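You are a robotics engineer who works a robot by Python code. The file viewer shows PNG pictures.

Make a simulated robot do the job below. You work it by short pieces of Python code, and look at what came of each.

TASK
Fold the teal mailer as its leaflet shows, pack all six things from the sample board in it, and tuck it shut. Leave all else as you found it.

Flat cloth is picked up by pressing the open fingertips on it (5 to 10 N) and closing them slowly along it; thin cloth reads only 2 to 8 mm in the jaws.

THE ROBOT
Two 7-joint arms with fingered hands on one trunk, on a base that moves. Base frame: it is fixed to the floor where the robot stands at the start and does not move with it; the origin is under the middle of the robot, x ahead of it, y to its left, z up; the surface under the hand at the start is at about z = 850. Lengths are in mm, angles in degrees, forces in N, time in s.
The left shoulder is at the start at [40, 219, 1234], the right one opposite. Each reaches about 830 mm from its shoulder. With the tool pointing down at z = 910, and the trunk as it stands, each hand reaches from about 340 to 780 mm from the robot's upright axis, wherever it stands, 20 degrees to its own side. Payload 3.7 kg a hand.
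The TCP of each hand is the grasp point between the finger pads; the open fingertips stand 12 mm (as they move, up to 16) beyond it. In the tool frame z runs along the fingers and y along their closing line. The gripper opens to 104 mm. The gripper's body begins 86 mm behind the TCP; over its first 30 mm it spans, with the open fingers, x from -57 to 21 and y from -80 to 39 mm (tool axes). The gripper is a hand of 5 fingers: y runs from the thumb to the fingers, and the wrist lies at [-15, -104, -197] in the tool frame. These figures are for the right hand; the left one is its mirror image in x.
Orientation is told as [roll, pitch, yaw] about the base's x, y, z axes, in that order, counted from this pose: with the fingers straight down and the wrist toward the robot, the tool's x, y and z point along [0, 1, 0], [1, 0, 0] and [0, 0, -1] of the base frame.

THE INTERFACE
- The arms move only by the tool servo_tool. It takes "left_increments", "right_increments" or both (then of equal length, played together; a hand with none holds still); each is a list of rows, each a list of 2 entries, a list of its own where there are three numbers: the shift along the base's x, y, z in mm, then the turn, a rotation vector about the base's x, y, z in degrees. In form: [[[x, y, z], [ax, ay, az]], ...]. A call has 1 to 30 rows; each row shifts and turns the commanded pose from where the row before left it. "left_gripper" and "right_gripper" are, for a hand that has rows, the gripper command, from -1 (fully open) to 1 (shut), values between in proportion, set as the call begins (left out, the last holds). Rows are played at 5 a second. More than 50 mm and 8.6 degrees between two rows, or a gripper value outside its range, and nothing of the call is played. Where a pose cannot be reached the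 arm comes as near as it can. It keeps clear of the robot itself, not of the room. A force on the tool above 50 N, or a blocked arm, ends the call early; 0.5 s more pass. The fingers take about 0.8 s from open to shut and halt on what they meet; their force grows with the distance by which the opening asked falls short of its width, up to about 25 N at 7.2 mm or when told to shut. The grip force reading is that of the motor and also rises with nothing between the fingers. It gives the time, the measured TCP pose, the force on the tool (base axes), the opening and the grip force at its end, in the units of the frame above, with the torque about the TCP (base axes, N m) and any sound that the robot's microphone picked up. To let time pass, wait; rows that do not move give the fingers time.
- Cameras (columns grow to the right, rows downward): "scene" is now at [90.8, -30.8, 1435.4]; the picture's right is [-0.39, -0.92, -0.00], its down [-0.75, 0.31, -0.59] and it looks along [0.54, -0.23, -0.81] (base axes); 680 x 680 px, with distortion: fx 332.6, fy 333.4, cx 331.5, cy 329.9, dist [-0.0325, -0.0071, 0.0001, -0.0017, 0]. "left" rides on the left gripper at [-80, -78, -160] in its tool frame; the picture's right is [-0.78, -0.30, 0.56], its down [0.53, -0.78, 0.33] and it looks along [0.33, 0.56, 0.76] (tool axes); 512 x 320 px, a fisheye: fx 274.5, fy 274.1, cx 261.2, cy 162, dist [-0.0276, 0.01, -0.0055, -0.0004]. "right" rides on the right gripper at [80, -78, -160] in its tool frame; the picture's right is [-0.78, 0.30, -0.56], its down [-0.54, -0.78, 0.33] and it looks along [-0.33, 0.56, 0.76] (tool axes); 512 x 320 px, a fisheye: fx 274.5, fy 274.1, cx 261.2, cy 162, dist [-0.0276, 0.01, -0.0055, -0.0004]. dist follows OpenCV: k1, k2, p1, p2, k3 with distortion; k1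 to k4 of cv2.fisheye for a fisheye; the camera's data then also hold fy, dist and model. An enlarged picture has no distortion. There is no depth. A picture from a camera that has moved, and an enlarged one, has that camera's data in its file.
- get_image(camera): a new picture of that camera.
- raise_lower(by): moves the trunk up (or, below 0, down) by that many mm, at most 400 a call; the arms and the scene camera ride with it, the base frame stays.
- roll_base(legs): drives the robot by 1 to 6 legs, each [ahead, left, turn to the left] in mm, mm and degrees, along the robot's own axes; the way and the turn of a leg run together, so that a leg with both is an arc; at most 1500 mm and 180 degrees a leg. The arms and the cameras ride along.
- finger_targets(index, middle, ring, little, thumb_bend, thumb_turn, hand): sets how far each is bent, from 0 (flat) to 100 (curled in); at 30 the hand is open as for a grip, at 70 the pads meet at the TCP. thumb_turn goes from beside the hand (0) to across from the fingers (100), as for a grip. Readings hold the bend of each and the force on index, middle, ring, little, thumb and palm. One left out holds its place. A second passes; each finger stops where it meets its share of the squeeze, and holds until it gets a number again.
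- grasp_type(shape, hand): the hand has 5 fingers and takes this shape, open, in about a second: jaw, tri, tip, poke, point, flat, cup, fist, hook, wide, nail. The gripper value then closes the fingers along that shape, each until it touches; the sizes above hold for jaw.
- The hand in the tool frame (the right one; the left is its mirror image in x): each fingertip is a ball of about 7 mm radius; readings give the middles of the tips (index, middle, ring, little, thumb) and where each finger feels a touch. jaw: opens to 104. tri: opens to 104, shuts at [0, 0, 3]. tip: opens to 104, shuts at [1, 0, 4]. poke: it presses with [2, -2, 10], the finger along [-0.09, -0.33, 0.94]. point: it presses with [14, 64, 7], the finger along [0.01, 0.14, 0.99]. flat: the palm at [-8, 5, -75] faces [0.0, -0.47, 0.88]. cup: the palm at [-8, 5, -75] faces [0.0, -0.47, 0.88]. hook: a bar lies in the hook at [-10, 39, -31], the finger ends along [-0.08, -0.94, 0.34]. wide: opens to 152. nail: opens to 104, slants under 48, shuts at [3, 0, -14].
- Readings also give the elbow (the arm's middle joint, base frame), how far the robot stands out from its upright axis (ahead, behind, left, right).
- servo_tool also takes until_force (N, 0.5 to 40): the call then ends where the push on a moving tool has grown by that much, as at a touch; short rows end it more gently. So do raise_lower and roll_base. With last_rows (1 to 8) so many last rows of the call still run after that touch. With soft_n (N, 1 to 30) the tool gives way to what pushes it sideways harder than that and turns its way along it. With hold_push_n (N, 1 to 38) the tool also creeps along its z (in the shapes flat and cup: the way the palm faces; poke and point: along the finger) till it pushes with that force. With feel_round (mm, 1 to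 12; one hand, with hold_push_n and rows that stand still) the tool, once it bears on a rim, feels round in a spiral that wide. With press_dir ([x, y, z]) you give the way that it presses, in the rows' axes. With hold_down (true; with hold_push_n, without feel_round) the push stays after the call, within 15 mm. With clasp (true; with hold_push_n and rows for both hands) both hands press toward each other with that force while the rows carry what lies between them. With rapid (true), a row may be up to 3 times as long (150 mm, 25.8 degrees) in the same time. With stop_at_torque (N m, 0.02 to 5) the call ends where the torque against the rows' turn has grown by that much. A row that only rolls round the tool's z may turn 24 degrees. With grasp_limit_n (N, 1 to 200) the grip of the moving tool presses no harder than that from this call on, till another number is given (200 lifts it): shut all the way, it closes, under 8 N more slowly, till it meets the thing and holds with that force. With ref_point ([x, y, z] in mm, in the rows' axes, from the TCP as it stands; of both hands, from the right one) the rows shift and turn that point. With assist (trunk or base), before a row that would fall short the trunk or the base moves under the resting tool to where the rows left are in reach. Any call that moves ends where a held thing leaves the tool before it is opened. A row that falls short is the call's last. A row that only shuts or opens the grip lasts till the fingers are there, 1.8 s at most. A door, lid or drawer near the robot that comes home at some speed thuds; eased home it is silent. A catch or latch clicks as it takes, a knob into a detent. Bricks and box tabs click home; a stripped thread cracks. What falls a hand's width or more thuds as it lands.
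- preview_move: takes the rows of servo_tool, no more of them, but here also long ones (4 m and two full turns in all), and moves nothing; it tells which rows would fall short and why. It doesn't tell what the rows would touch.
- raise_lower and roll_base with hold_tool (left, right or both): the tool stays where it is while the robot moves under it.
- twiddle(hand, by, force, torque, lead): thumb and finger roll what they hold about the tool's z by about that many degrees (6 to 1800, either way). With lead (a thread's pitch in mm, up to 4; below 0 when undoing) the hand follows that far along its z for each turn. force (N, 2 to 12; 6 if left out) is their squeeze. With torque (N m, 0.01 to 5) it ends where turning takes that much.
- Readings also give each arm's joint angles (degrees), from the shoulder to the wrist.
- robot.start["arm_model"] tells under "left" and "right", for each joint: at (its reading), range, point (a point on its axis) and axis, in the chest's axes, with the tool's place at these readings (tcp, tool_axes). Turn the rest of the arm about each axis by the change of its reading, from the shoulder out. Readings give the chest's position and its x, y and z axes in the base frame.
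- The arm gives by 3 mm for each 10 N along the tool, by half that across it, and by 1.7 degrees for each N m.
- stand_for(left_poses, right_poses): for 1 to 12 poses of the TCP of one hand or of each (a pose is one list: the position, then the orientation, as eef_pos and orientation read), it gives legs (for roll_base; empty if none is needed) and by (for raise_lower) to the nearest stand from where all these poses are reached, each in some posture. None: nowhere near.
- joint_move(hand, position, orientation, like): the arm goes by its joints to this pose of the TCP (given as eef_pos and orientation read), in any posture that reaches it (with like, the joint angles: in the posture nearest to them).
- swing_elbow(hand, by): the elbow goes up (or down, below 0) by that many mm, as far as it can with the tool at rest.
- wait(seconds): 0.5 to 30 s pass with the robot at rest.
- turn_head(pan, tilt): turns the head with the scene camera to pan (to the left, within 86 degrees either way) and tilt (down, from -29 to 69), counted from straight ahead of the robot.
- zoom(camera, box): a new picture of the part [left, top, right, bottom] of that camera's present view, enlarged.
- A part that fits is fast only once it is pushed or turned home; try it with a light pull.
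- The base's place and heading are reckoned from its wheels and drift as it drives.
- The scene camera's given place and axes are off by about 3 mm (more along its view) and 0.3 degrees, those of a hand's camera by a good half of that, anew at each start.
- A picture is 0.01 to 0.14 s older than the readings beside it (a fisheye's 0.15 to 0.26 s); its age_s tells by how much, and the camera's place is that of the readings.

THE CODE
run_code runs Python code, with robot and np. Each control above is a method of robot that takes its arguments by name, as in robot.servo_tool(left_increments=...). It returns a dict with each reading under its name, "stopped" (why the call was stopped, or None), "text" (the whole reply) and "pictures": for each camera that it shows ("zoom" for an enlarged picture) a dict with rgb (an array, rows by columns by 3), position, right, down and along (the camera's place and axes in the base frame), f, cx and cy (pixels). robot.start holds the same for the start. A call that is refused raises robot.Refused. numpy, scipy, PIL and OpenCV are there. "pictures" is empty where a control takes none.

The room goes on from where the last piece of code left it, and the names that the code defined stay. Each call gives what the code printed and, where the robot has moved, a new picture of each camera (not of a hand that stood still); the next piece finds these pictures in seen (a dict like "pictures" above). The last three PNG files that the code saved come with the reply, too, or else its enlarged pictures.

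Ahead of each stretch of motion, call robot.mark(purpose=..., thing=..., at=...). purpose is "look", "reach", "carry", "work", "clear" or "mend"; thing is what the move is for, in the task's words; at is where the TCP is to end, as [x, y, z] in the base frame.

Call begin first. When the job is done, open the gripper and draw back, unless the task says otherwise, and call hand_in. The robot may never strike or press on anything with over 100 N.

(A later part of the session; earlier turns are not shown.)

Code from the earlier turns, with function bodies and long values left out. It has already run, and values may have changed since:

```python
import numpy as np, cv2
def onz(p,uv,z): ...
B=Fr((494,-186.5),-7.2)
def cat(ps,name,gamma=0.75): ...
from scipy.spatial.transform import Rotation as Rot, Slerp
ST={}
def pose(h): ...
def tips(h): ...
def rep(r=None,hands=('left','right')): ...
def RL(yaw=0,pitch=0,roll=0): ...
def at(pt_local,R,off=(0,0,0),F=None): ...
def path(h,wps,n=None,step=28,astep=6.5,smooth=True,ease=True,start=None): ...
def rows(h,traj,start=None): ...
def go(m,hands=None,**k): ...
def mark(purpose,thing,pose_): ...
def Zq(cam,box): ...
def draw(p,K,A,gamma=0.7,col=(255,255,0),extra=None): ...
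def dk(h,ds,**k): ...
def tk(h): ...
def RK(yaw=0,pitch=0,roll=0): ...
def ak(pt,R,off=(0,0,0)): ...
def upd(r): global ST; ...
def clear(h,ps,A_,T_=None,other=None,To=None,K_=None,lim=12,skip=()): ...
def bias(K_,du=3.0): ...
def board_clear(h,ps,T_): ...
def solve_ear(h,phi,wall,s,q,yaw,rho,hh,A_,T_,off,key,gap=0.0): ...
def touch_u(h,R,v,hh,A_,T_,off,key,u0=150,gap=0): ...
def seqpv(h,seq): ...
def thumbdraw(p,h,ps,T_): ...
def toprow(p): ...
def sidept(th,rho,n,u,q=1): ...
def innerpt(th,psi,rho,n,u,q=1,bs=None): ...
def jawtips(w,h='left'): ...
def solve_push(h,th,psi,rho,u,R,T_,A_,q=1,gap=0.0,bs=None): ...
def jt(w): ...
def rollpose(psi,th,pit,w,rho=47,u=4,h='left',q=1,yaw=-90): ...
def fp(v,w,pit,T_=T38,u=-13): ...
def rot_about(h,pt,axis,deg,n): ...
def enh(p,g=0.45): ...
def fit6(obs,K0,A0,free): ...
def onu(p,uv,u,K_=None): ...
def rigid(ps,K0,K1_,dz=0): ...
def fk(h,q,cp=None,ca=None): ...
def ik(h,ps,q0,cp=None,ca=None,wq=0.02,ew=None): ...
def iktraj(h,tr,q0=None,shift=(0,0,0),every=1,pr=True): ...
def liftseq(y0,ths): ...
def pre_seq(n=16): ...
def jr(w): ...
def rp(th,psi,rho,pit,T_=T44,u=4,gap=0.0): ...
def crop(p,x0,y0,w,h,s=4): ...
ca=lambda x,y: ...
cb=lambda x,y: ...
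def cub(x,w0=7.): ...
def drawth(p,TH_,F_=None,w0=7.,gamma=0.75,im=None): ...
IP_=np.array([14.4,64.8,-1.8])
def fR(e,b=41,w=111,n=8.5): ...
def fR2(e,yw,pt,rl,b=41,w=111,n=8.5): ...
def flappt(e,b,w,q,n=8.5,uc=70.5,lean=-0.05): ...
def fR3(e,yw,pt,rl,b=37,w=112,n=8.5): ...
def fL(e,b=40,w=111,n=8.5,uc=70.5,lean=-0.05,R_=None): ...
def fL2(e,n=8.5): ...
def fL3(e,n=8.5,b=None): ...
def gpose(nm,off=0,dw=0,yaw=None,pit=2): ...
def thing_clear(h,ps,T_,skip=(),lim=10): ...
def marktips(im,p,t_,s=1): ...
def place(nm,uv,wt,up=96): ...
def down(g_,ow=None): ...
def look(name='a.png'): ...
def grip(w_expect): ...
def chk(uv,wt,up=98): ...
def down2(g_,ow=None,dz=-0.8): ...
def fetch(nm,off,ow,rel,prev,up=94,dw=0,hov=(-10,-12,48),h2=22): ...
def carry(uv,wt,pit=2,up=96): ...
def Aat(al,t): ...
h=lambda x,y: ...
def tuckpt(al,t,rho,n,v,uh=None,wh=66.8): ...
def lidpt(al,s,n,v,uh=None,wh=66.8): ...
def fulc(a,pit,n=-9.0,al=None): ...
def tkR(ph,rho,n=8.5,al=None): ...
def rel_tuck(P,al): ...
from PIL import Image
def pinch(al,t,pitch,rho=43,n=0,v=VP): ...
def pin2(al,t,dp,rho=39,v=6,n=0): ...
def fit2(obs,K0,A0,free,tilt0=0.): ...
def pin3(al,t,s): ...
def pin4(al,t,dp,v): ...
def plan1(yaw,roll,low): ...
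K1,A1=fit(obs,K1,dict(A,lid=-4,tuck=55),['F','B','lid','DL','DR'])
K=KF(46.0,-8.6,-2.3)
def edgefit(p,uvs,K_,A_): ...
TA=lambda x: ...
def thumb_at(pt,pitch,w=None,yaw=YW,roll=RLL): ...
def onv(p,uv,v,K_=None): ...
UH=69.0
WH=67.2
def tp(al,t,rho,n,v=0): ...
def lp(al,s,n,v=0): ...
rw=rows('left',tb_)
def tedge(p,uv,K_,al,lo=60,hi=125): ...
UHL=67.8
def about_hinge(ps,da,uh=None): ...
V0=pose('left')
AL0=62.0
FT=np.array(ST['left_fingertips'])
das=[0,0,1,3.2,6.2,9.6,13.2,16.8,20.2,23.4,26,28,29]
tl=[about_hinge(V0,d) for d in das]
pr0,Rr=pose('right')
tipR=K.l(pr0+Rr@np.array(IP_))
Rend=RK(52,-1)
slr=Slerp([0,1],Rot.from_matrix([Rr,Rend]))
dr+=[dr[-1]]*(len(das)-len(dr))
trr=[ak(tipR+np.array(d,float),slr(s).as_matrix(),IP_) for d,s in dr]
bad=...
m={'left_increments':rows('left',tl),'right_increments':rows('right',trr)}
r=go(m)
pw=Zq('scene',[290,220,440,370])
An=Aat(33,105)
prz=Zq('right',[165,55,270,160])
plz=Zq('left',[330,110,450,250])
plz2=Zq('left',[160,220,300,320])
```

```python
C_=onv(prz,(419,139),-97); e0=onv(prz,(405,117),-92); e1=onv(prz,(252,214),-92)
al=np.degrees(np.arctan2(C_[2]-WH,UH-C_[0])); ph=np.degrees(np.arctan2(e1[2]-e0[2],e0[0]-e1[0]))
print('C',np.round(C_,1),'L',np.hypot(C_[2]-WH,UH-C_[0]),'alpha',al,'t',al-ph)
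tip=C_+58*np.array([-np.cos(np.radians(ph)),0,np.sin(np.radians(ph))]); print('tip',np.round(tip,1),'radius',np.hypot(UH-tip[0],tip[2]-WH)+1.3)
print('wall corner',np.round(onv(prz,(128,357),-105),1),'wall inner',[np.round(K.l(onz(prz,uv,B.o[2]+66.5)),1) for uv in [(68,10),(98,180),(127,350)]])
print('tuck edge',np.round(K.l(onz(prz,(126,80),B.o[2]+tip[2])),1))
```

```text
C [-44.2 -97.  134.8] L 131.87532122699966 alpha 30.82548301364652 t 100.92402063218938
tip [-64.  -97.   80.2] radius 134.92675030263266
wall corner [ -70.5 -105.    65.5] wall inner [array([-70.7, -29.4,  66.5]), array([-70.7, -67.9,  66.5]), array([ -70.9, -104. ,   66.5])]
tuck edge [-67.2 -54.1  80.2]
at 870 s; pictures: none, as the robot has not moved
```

```python
V1=pose('left'); UHL=69.0
tl=[about_hinge(V1,d) for d in (1.5,3.5,5.5,7.5,9.5,11,12)]
print(np.round(K.l(tl[-1][0]+tl[-1][1]@FT[4]),1),clear('left',tl[-1],Aat(18.5,101),FT,lim=8,skip=('lid','tuck')))
r=go({'left_increments':rows('left',tl)},until_force=5); t_=tk('left'); print(ST['left_touch'],np.round(t_,1))
prz=Zq('right',[150,20,290,160]); plz=Zq('left',[170,60,470,320])
cat([crop(prz,0,0,512,512,1.8),crop(plz,0,0,512,512,1.8)],'a.png',1)
```

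```text
[-70.1   2.1  79.6] {'F': ('thumb3', 4)}
t 871.6 stopped: None {}
  >> ["left joints allow a turn about the tool's z of: [90.0, -30.0]", 'stops so far: 1']
left tcp [  1.2  -8.8 101.5] rpy [ -1.5 -36.6 -12.3] F [-1.6  0.3  2.8] w 34.2 ff [1.0, 2.5, 0.0, 0.0, 2.8, 0.0] elbow [-192.  347.  245.] q [ 63.  -9. -93.  72. -10. -79.  96.]
left K index [-30.7 -11.3 108. ] thumb [-69.2   2.3  79.1] F [-1.6  0.2  2.8]
[[-6.4, 10.4, 8.5], [8.0, 12.6, 12.0], None, None, [0.3, -28.7, 8.9]] [[-30.7 -11.3 108. ]
 [-27.5   5.7 106.3]
 [-29.6  23.4 108.7]
 [-18.2  37.6 130.9]
 [-69.2   2.3  79.1]]
at 872 s; pictures: scene, left, a.png
```

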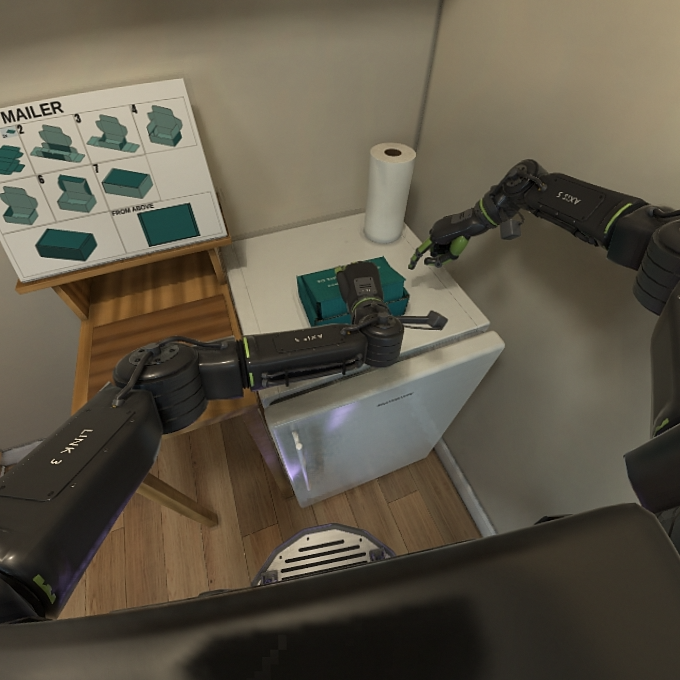

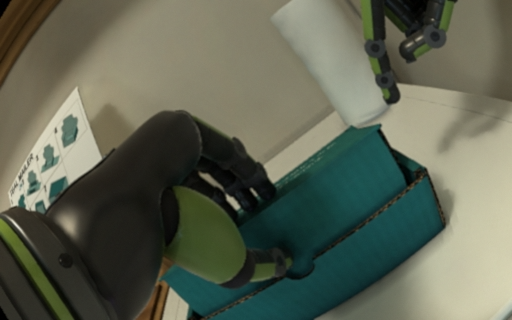

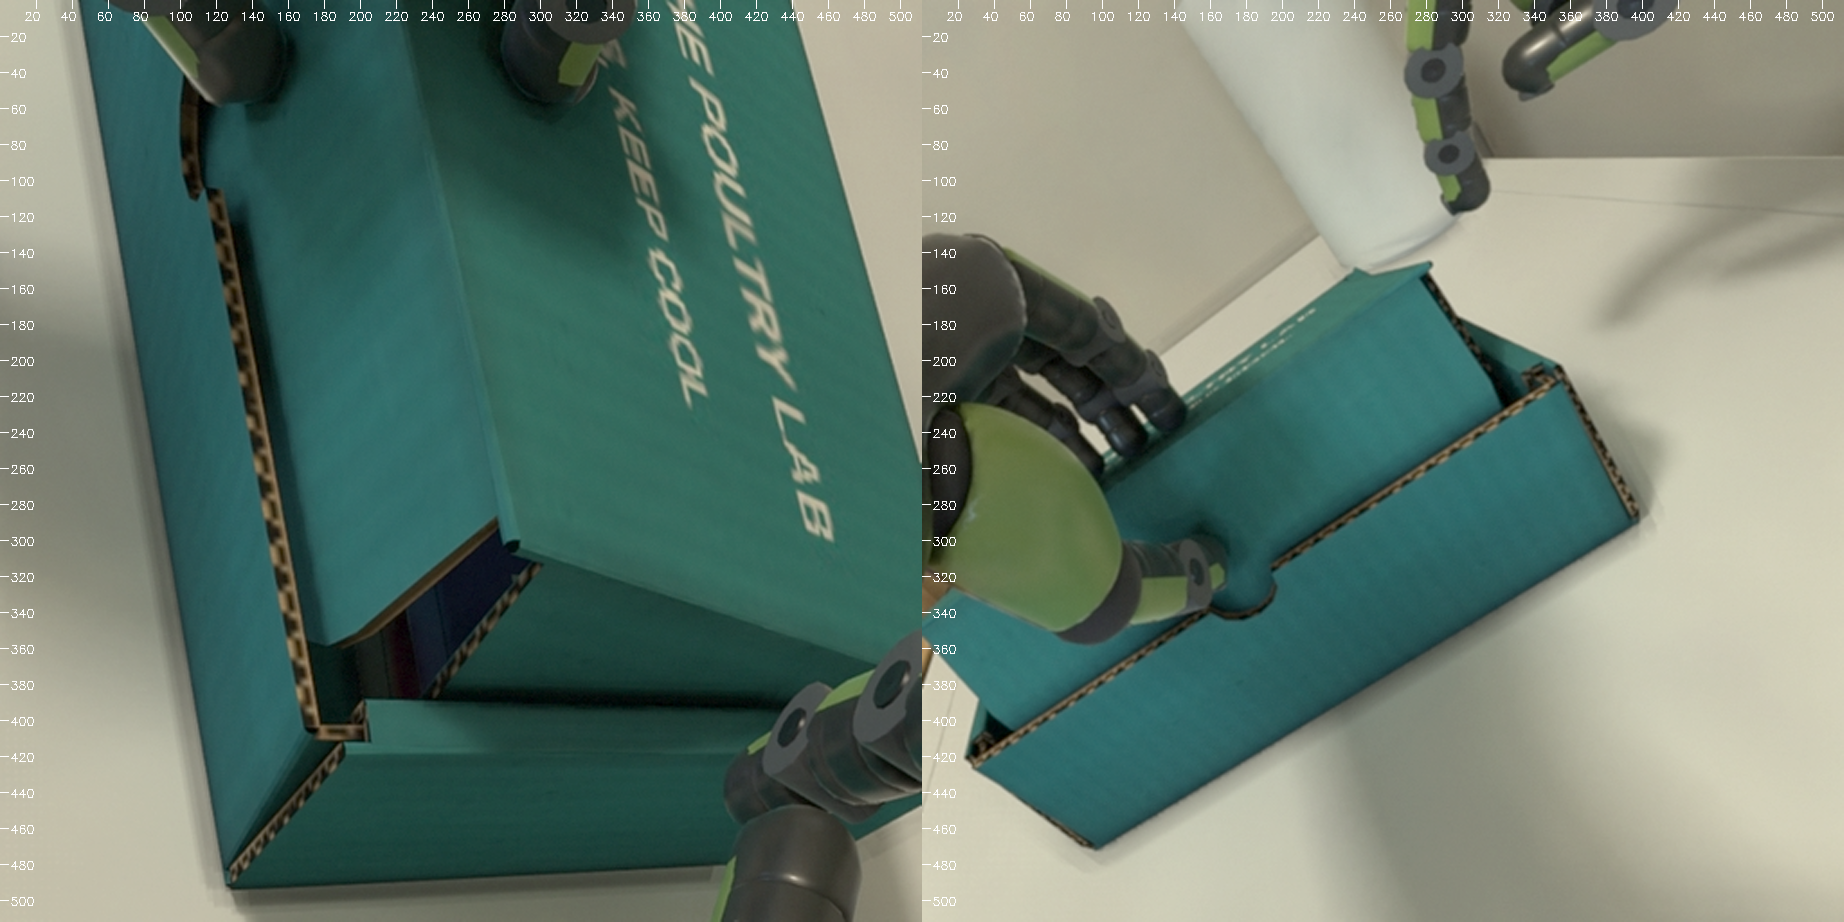

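```python
FT=np.array(ST['left_fingertips']); p,Rc=pose('left'); M0=K.l(p+Rc@FT[1]); print(np.round(M0,1),np.round(lp(18.5,104,6.6),1))
def press(al,s,dp,n=7.0): return ak(lp(al,s,n,M0[1]),Rot.from_rotvec(K.R[:,1]*dp,degrees=True).as_matrix()@Rc,FT[1])
pp=[(17.8,103.6,3,6.6),(16.3,102.8,8,6.6),(14.2,102,13.5,6.8),(11.8,101,18.5,7),(9.2,100.2,22.5,7.3),(6.7,99.6,25.5,7.6),(4.4,99.2,27.5,7.8),(2.5,99,28.5,8),(1,99,29,8),(0,99,29,8)]
tl=[press(*x) for x in pp]; bad=0
for x,ps in zip(pp,tl):
    c=clear('left',ps,Aat(x[0],95-(18-x[0])*0.35),FT,lim=6,skip=('lid',)); print(x[0],np.round(K.l(ps[0]+ps[1]@FT[4])),c)
    if c.get('F',(0,9))[1]<2: bad=1
rw=rows('left',tl); r=robot.preview_move(left_increments=rw); print(r['text'][:20]); assert r['text'].startswith('every row') and not bad
mark('work','lid of the teal mailer, pressed shut',tl[-1])
r=go({'left_increments':rw},until_force=12); t_=tk('left'); print(ST['left_touch'],np.round(t_,1),ST['left_bend'])
prz=Zq('right',[150,10,320,170]); plz=Zq('left',[170,60,470,320]); pw=Zq('scene',[285,235,425,375])
cat([crop(prz,0,0,512,512,1.8),crop(plz,0,0,512,512,1.8)],'a.png',1); cat([pw],'b.png')
```

```text
[-27.5   5.7 106.3] [-27.5   0.  106.5]
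17.8 [-71.   2.  80.] {'F': ('thumb3', 5), 'tuck': ('thumb3', -3)}
16.3 [-73.   2.  81.] {'F': ('thumb3', 6), 'tuck': ('thumb3', -1)}
14.2 [-75.   2.  82.] {'tuck': ('thumb3', 2)}
11.8 [-77.   2.  82.] {'tuck': ('thumb3', 3)}
9.2 [-78.   2.  81.] {'tuck': ('thumb3', 4)}
6.7 [-78.   2.  80.] {'F': ('thumb3', 5), 'tuck': ('thumb3', 5)}
4.4 [-79.   2.  78.] {'F': ('thumb3', 3), 'tuck': ('thumb3', 5)}
2.5 [-79.   2.  75.] {'F': ('thumb3', 1), 'tuck': ('thumb3', 6)}
1 [-79.   2.  73.] {'F': ('thumb3', 0)}
0 [-80.   2.  72.] {'F': ('thumb3', -1)}
every row is in reac
Traceback (most recent call last):
  File "code327", line 8, in <module>
    rw=rows('left',tl); r=robot.preview_move(left_increments=rw); print(r['text'][:20]); assert r['text'].startswith('every row') and not bad
                                                                                                ^^^^^^^^^^^^^^^^^^^^^^^^^^^^^^^^^^^^^^^^^^^^^
AssertionError
at 872 s; pictures: scene
```

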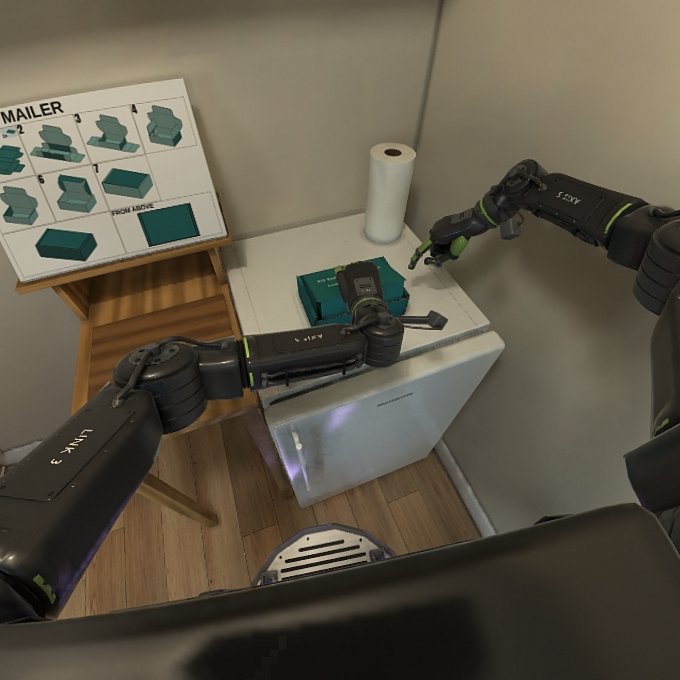

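```python
pp=[(17.8,103.6,3,6.6),(16.3,102.8,8.5,6.6),(14.2,102,14.5,6.8),(11.8,101,20,7),(9.2,100.2,25,7.3),(6.7,99.6,29,7.6),(4.4,99.2,32,7.8),(2.5,99,33.5,8),(1,99,34,8),(0,99,34,8)]
tl=[press(*x) for x in pp]; bad=0
for x,ps in zip(pp,tl):
    c=clear('left',ps,Aat(x[0],95-(18-x[0])*0.35),FT,lim=6,skip=('lid','tuck'))
    if c.get('F',(0,9))[1]<2: bad=1; print(x,c)
rw=rows('left',tl); r=robot.preview_move(left_increments=rw); print(r['text'][:20]); assert r['text'].startswith('every row') and not bad
mark('work','lid of the teal mailer, pressed shut',tl[-1])
r=go({'left_increments':rw},until_force=12); t_=tk('left'); print(ST['left_touch'],np.round(t_,1),ST['left_bend'])
prz=Zq('right',[150,10,320,170]); plz=Zq('left',[170,60,470,320]); pw=Zq('scene',[285,235,425,375])
cat([crop(prz,0,0,512,512,1.8),crop(plz,0,0,512,512,1.8)],'a.png',1); cat([pw],'b.png')
```

```text
every row is in reac
t 873.0 stopped: stopped in row 5 (left hand): the held thing left the tool; the commanded pose is now the measured one {}
  >> ["left joints allow a turn about the tool's z of: [70.0, -30.0]", 'stops so far: 1', 'stopped in row 5 (left hand): the held thing left the tool; the commanded pose is now the measured one']
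left tcp [-0.7 -8.2 96.3] rpy [ -4.4 -20.6 -10.8] F [ 0.1 -0.5  0. ] w 26.9 ff [0.0, 0.1, 0.0, 0.0, 0.0, 0.0] elbow [-186.  347.  255.] q [ 65.  -8. -84.  71.   6. -76.  86.]
left K index [-34.9 -10.4  97.7] thumb [-72.    1.9  83.4] F [ 0.1 -0.5  0. ]
Traceback (most recent call last):
  File "code328", line 8, in <module>
    r=go({'left_increments':rw},until_force=12); t_=tk('left'); print(ST['left_touch'],np.round(t_,1),ST['left_bend'])
                                                                      ~~^^^^^^^^^^^^^^
KeyError: 'left_touch'
at 873 s; pictures: scene, left
```

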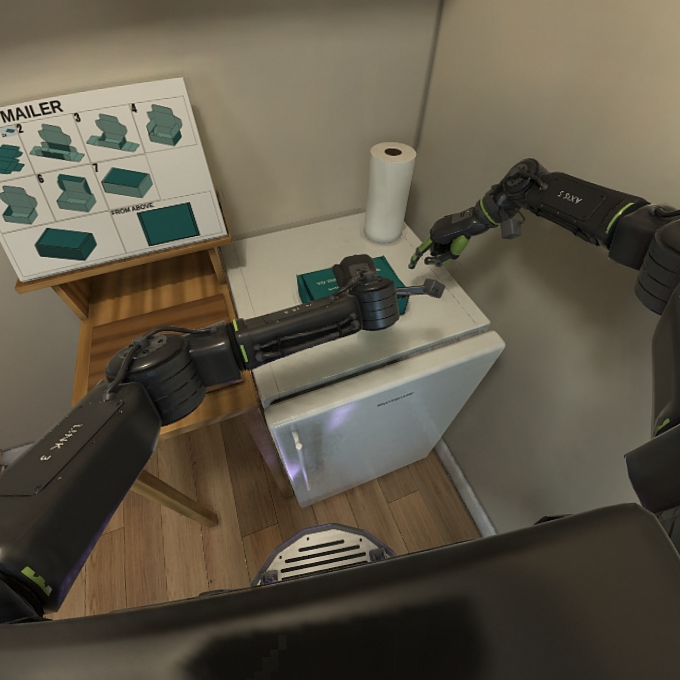

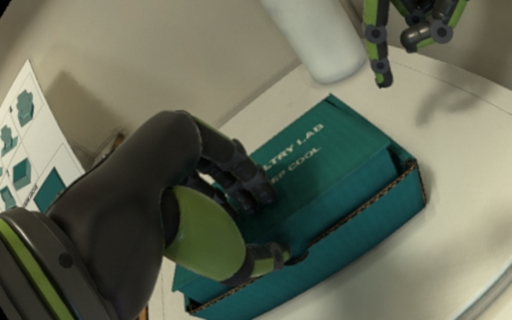

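```python
print(np.round(K.l(tips('left')),1),ST['left_bend'])
prz=Zq('right',[150,10,320,170]); plz=Zq('left',[170,60,470,320]); pw=Zq('scene',[285,235,425,375])
cat([crop(prz,0,0,512,512,1.8),crop(plz,0,0,512,512,1.8)],'a.png',1); cat([pw],'b.png')
```

```text
[[-34.9 -10.4  97.7]
 [-30.1   6.8  96.5]
 [-30.8  24.9  97.5]
 [-13.   38.1 117.1]
 [-72.    1.9  83.4]] [65.0, 65.0, 67.0, 52.0, 55.0, 100.0]
at 873 s; pictures: a.png, b.png
```

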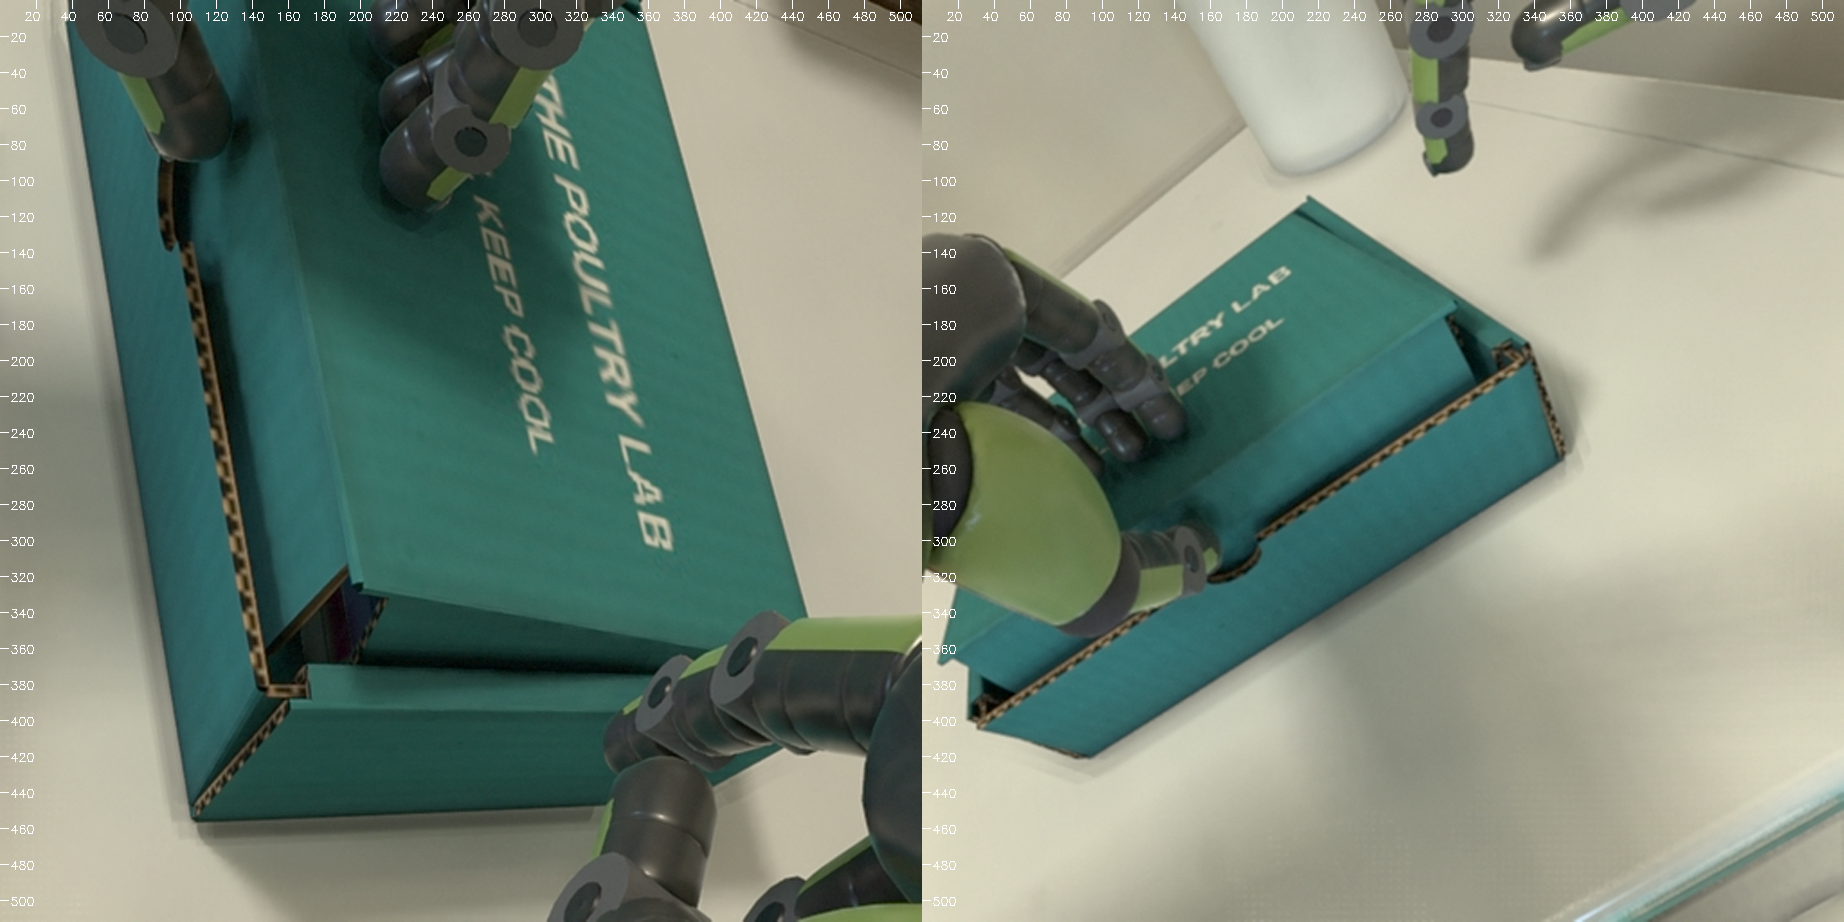

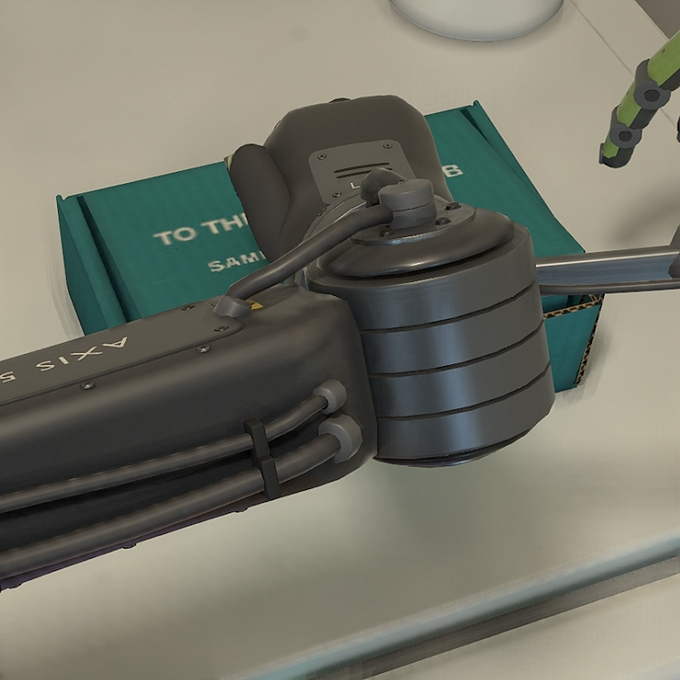

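```python
W2=58; F2=jt(W2); p,Rc=pose('left'); print(np.round(K.l(F2@Rc.T+p),1))
def press2(al,s,pitch,n=8.3): return ak(lp(al,s,n,6),RK(-8,pitch,-5),F2[1])
pp=[(17,86,19),(14,93,17),(11,97,15),(8.2,98,13.5),(5.6,98,12.5),(3.4,98,12),(1.8,98,12),(0.6,98,12),(-0.3,98,12)]
tl=[press2(*x) for x in pp]; bad=0
for x,ps in zip(pp,tl):
    c=clear('left',ps,Aat(min(x[0],11),92),F2,lim=8,skip=('lid',))
    if c: print(x,c)
    if c.get('F',(0,9))[1]<3: bad=1
print(np.round(K.l(F2@tl[-1][1].T+tl[-1][0]),1))
rw=rows('left',tl); r=robot.preview_move(left_increments=rw); print(r['text'][:20]); assert r['text'].startswith('every row') and not bad
mark('work','lid of the teal mailer, pressed shut',tl[-1])
r=go({'left_increments':rw+[[[0,0,0],[0,0,0]]]},left_gripper=1-2*W2/104,grasp_limit_n=200,until_force=10); t_=tk('left'); print(ST.get('left_touch'),np.round(t_,1),ST['left_bend'])
prz=Zq('right',[150,10,320,170]); plz=Zq('left',[170,60,470,320]); pw=Zq('scene',[285,235,425,375])
cat([crop(prz,0,0,512,512,1.8),crop(plz,0,0,512,512,1.8)],'a.png',1); cat([pw],'b.png')
```

```text
[[-13.1 -12.9 105.8]
 [-10.    3.8 104.3]
 [ -7.6  20.3 106.6]
 [ -9.2  36.7 118. ]
 [-79.9   3.3  81.2]]
(17, 86, 19) {'F': ('thumb3', 6), 'tuck': ('thumb3', 7)}
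[[ -31.8  -10.7   76.7]
 [ -29.     6.    75. ]
 [ -26.5   22.5   77.1]
 [ -26.4   38.8   88.9]
 [-101.6    5.3   62.7]]
every row is in reac
t 875.5 stopped: None {}
  >> ["left joints allow a turn about the tool's z of: [60.0, -30.0]", 'stops so far: 1']
left tcp [-19.6  -5.8  76.3] rpy [ -4.9 -12.9 -10.1] F [0.1 0.9 1.5] w 58.8 ff [0.0, 2.2, 0.1, 0.0, 0.0, 0.0] elbow [-190.  342.  256.] q [ 65.  -8. -85.  70.  15. -76.  86.]
left K index [-31.5 -11.   80.8] thumb [-100.9    4.6   65. ] F [0.  0.9 1.5]
[None, [15.9, 36.7, 12.1], None, None, None] [[ -31.5  -11.    80.8]
 [ -28.8    5.7   80.2]
 [ -26.9   22.1   82.2]
 [ -24.2   39.    92.6]
 [-100.9    4.6   65. ]] [48.0, 47.0, 48.0, 48.0, 47.0, 100.0]
at 876 s; pictures: scene, left, a.png, b.png
```

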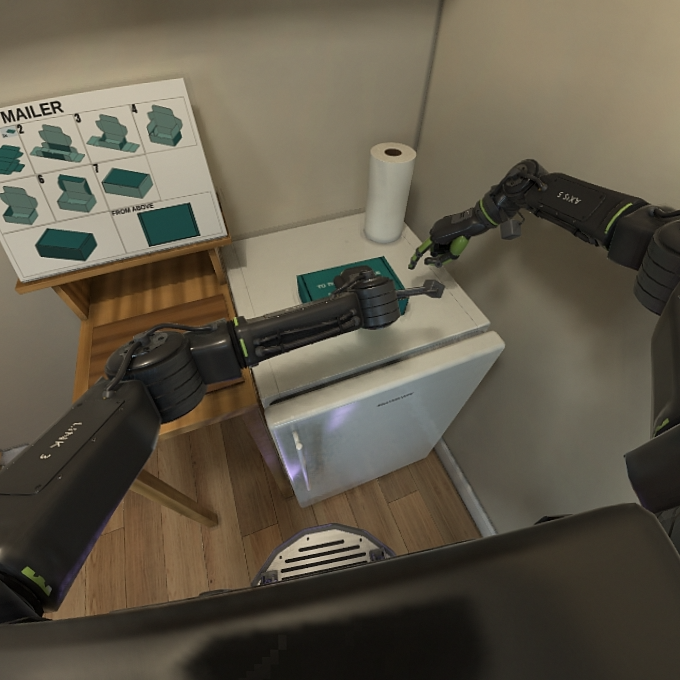

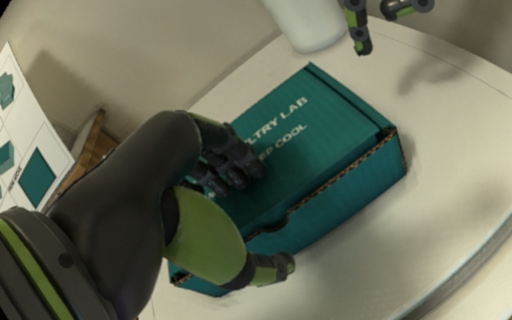

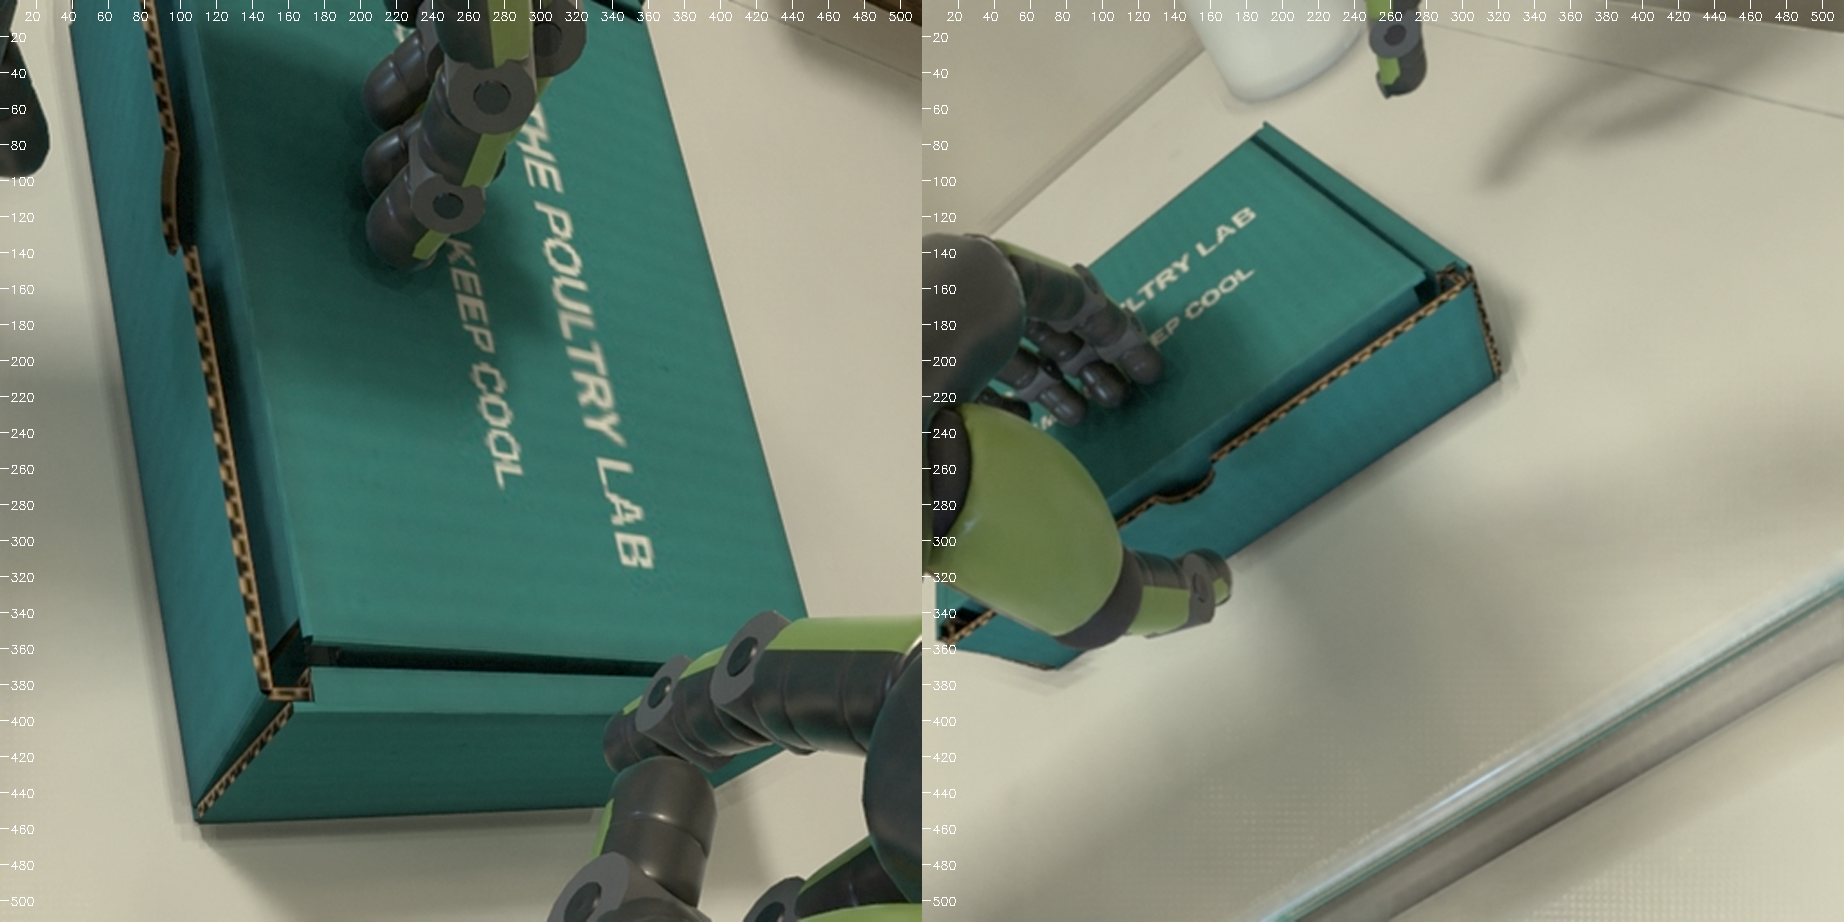

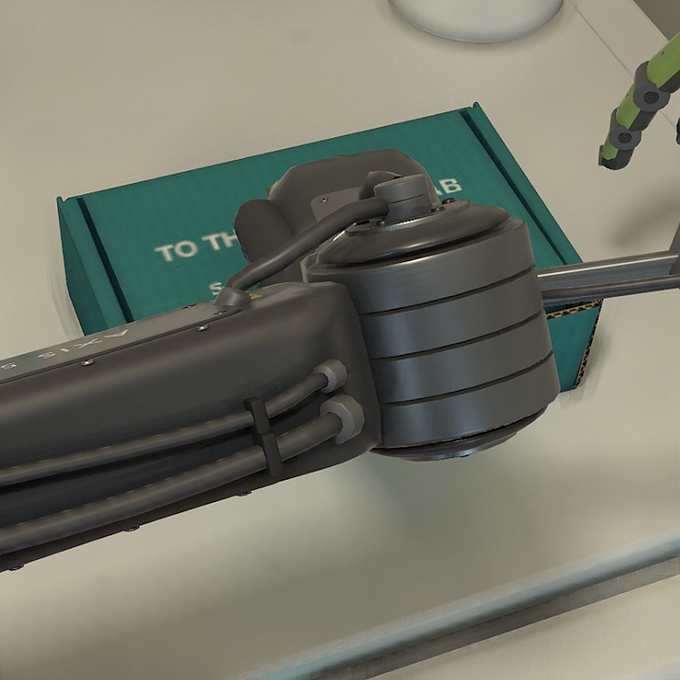

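```python
print('corner',np.round(onv(prz,(171,356),-97),1),'spine inner corner',np.round(onv(prz,(171,369),-100.5),1),'wall corner',np.round(onv(prz,(150,383),-105),1))
r=dk('left',[(0,0,-2.5),(0,0,-2),(0,0,-2),(0,0,-1.5),(0,0,-1),(0,0,0),(0,0,0)],until_force=7); t_=tk('left'); print(ST.get('left_touch'),np.round(t_,1),ST['left_bend'])
prz=Zq('right',[180,90,260,160]); plz=Zq('left',[170,60,470,320])
cat([crop(prz,0,0,512,512,1.8),crop(plz,0,0,512,512,1.8)],'a.png',1)
```

```text
corner [-61.4 -97.   68.9] spine inner corner [ -61.1 -100.5   66.2] wall corner [ -68.6 -105.    64.5]
t 877.3 stopped: None {}
  >> ["left joints allow a turn about the tool's z of: [60.0, -30.0]", 'stops so far: 1']
left tcp [-19.6  -5.4  68.2] rpy [ -5.3 -12.8 -10.1] F [0.1 0.8 6. ] w 58.8 ff [0.0, 5.7, 0.0, 0.0, 0.0, 0.0] elbow [-187.  345.  257.] q [ 64.  -8. -85.  69.  14. -75.  86.]
left K index [-31.5 -10.6  72.6] thumb [-100.9    5.    57. ] F [0.1 0.8 6. ]
[None, [14.8, 35.4, 11.3], None, None, None] [[ -31.5  -10.6   72.6]
 [ -28.8    5.3   72.5]
 [ -26.8   22.5   73.8]
 [ -24.    39.5   84.1]
 [-100.9    5.    57. ]] [48.0, 48.0, 48.0, 48.0, 47.0, 100.0]
at 877 s; pictures: scene, left, a.png
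```

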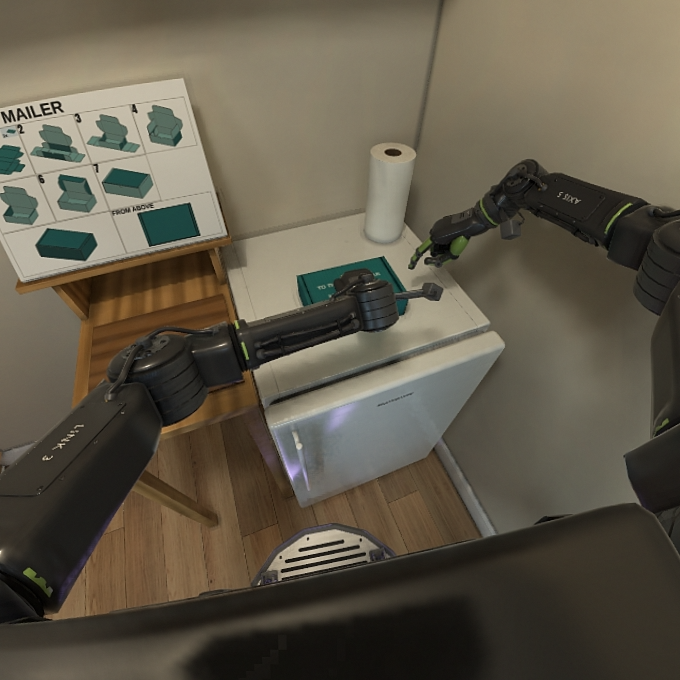

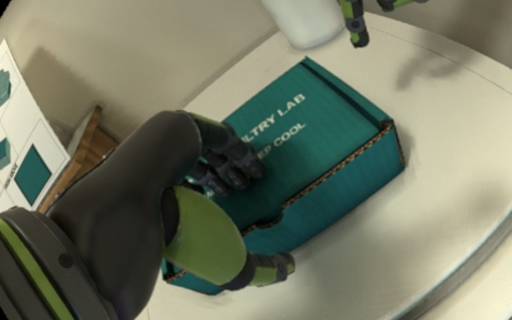

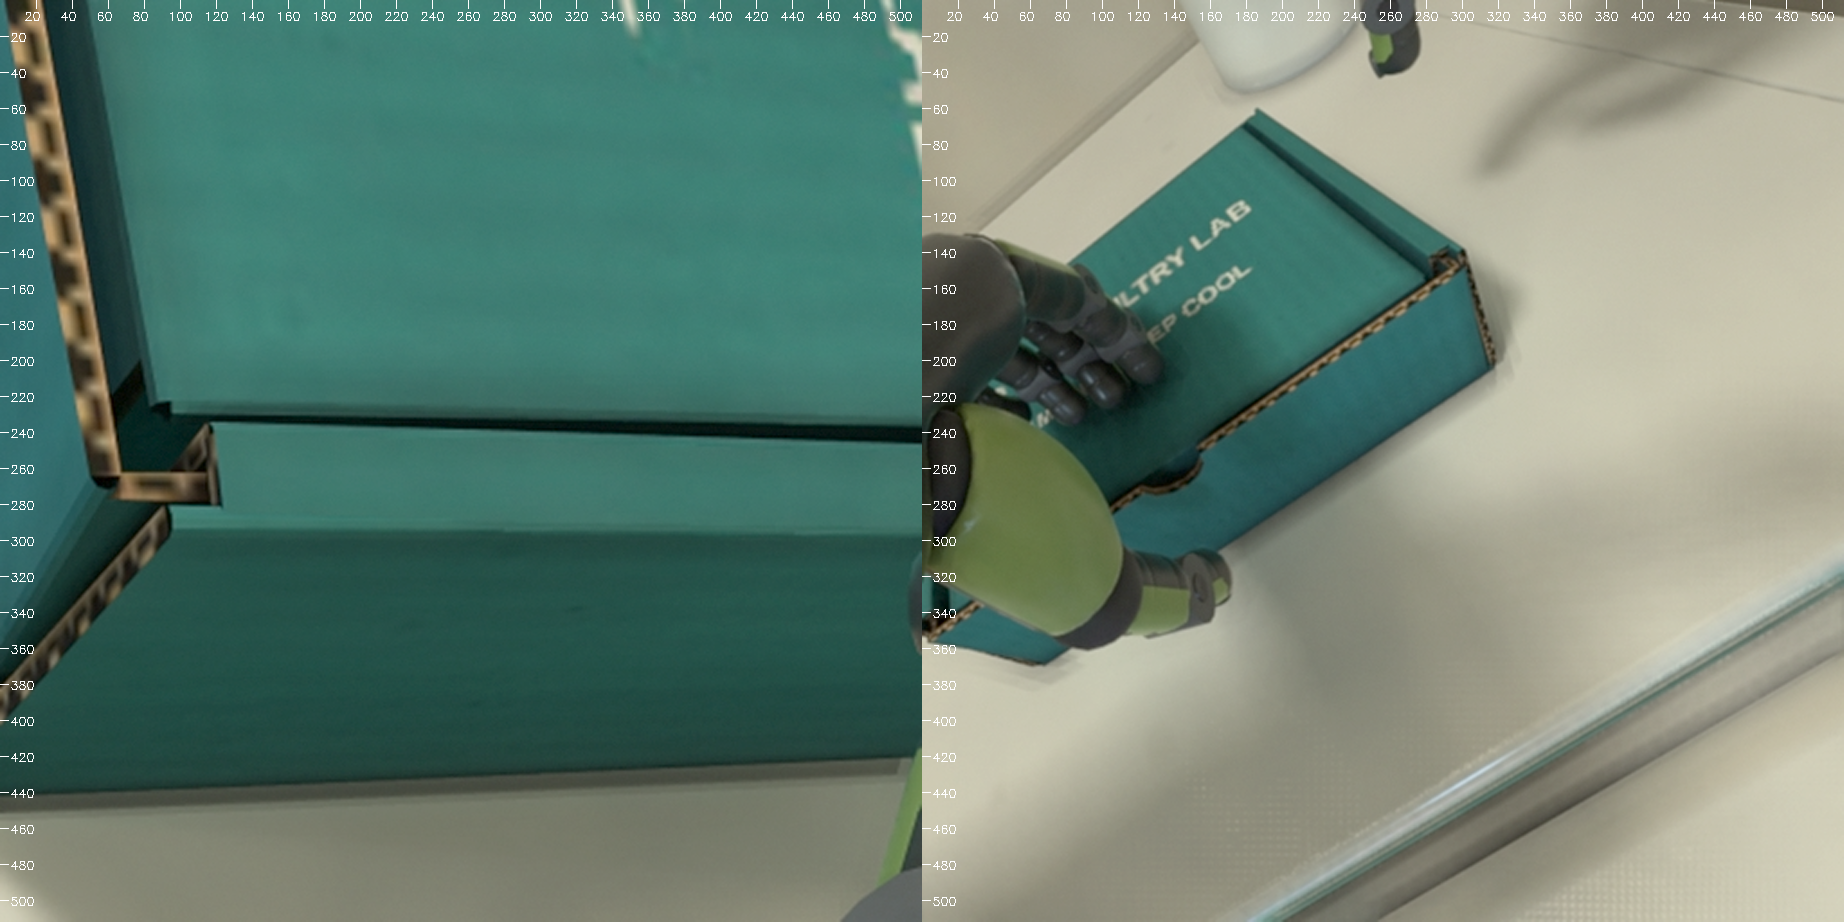

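```python
r=robot.wait(seconds=2); rep(r,['left'])
pL,RLc=pose('left'); pR,RRc=pose('right')
wl=[(pL+np.array([0,0,32.]),RLc),at((-35,50,150),RL(-10,14,-2)),at((-55,185,185),RL(-10,15,0))]
wr=[at((-30,-192,150),RL(50,-1)),at((-85,-175,200),RL(49,0))]
n=14; trl=path('left',wl,n=n); trr=path('right',wr,n=n)
Ac=Aat(-2,88)
for i,(a_,b_) in enumerate(zip(trl,trr)):
    c=clear('left',a_,Ac,jt(104),other=b_,lim=8); c2=clear('right',b_,Ac,other=False,lim=8)
    if c or c2: print(i,c,c2)
iktraj('left',trl,every=5); iktraj('right',trr,every=5)
m={'left_increments':rows('left',trl),'right_increments':rows('right',trr)}
r=robot.preview_move(**m); print(r['text'][:200])
```

```text
t 879.3 stopped: None {}
  >> ['stops so far: 1']
left tcp [-19.9  -5.6  68.4] rpy [ -5.2 -12.9 -10.1] F [-0.4  1.2  5.6] w 58.8 ff [0.0, 6.0, 0.1, 0.1, 0.0, 0.0] elbow [-191.  344.  255.] q [ 64.  -9. -85.  69.  14. -76.  86.]
0 q [ 65.  -8. -85.  70.  15. -76.  85.] err 0.0 elbow [-186.  344.  259.]
5 q [ 70.  -0. -82.  88.  19. -90.  83.] err 0.0 elbow [-162.  384.  282.]
10 q [ 71.  15. -79. 111.  23. -99.  83.] err 0.0 elbow [-149.  469.  291.]
13 q [  71.   22.  -78.  119.   23. -100.   83.] err 0.0 elbow [-153.  510.  292.]
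0 q [  89.   46. -106.   50.  -46.   61.  110.] err 0.0 elbow [-342. -222.  377.]
5 q [  95.   52. -107.   61.  -48.   61.  115.] err 0.0 elbow [-372. -242.  398.]
10 q [ 102.   60. -108.   75.  -52.   60.  124.] err 0.0 elbow [-416. -262.  415.]
13 q [ 104.   64. -109.   81.  -54.   60.  127.] err 0.0 elbow [-435. -269.  418.]
every row is in reach
left fingertips at the last pose, as now bent (base frame): [[494.0, -13.0, 1039.0], [499.0, 4.0, 1039.0], [503.0, 19.0, 1043.0], [508.0, 34.0, 1055.0], [428.0, 14.0, 1022.0]]
ri
at 879 s; pictures: scene
```

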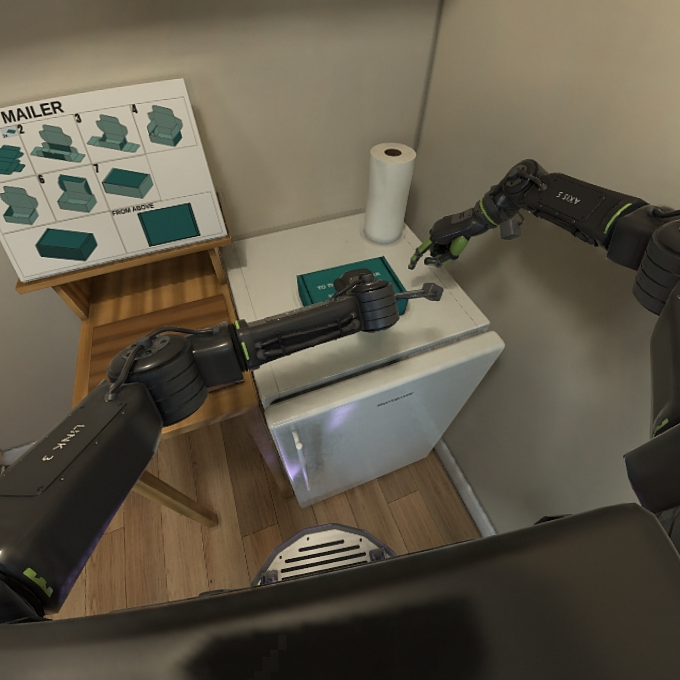

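```python
wr=[at((-22,-193,150),RL(50,-2)),at((-55,-178,205),RL(49,0))]
trl=path('left',wl,n=n); trr=path('right',wr,n=n)
rl=rows('left',trl); rr=rows('right',trr); print([np.round(K.l(x[0])).tolist() for x in trl[:4]])
mark('clear','teal mailer',trl[-1])
r=robot.servo_tool(left_increments=rl[:3],right_increments=rr[:3]); upd(r)
r=go({'left_increments':rl[3:],'right_increments':rr[3:]},left_gripper=-1)
r=robot.grasp_type(shape='jaw',hand='right'); rep(r)
pw=Zq('scene',[285,235,425,375]); prz=Zq('right',[150,10,320,170])
cat([pw,prz],'a.png')
```

```text
[[-66.0, 0.0, 82.0], [-66.0, 0.0, 95.0], [-66.0, 2.0, 108.0], [-70.0, 11.0, 121.0]]
t 883.2 stopped: None {}
  >> ["left joints allow a turn about the tool's z of: [250.0, -80.0]", "right joints allow a turn about the tool's z of: [30.0, -60.0]", 'stops so far: 1']
left tcp [-55.3 183.8 182.7] rpy [  0.3 -14.4 -10.2] F [ 0.1 -0.4  0.4] w 97.4 ff [0.1, 0.0, 0.0, 0.0, 0.0, 0.0] elbow [-150.  514.  310.] q [ 75.  23. -82. 119.  26. -99.  86.]
right tcp [ -54.1 -178.5  208.9] rpy [-0.1  0.2 49.4] F [ 0.6  0.9 -0.7] w 95.9 ff [0.0, 0.0, 0.1, 0.0, 0.0, 0.0] elbow [-406. -255.  422.] q [ 103.   58. -107.   73.  -52.   63.  125.]
t 884.4 stopped: None {}
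  >> ['stops so far: 1']
left tcp [-55.5 183.9 183. ] rpy [  0.3 -14.4 -10.2] F [-0.5 -0.4  0.7] w 97.4 ff [0.0, 0.0, 0.1, 0.1, 0.0, 0.1] elbow [-150.  514.  310.] q [ 75.  23. -82. 119.  26. -99.  86.]
right tcp [ -54.2 -178.   209. ] rpy [-0.   0.1 48.9] F [-0.6 -0.5  0. ] w 94.6 ff [0.0, 0.0, 0.0, 0.0, 0.0, 0.0] elbow [-406. -256.  423.] q [ 104.   58. -107.   73.  -52.   63.  125.]
at 886 s; pictures: scene, right, left, a.png
```

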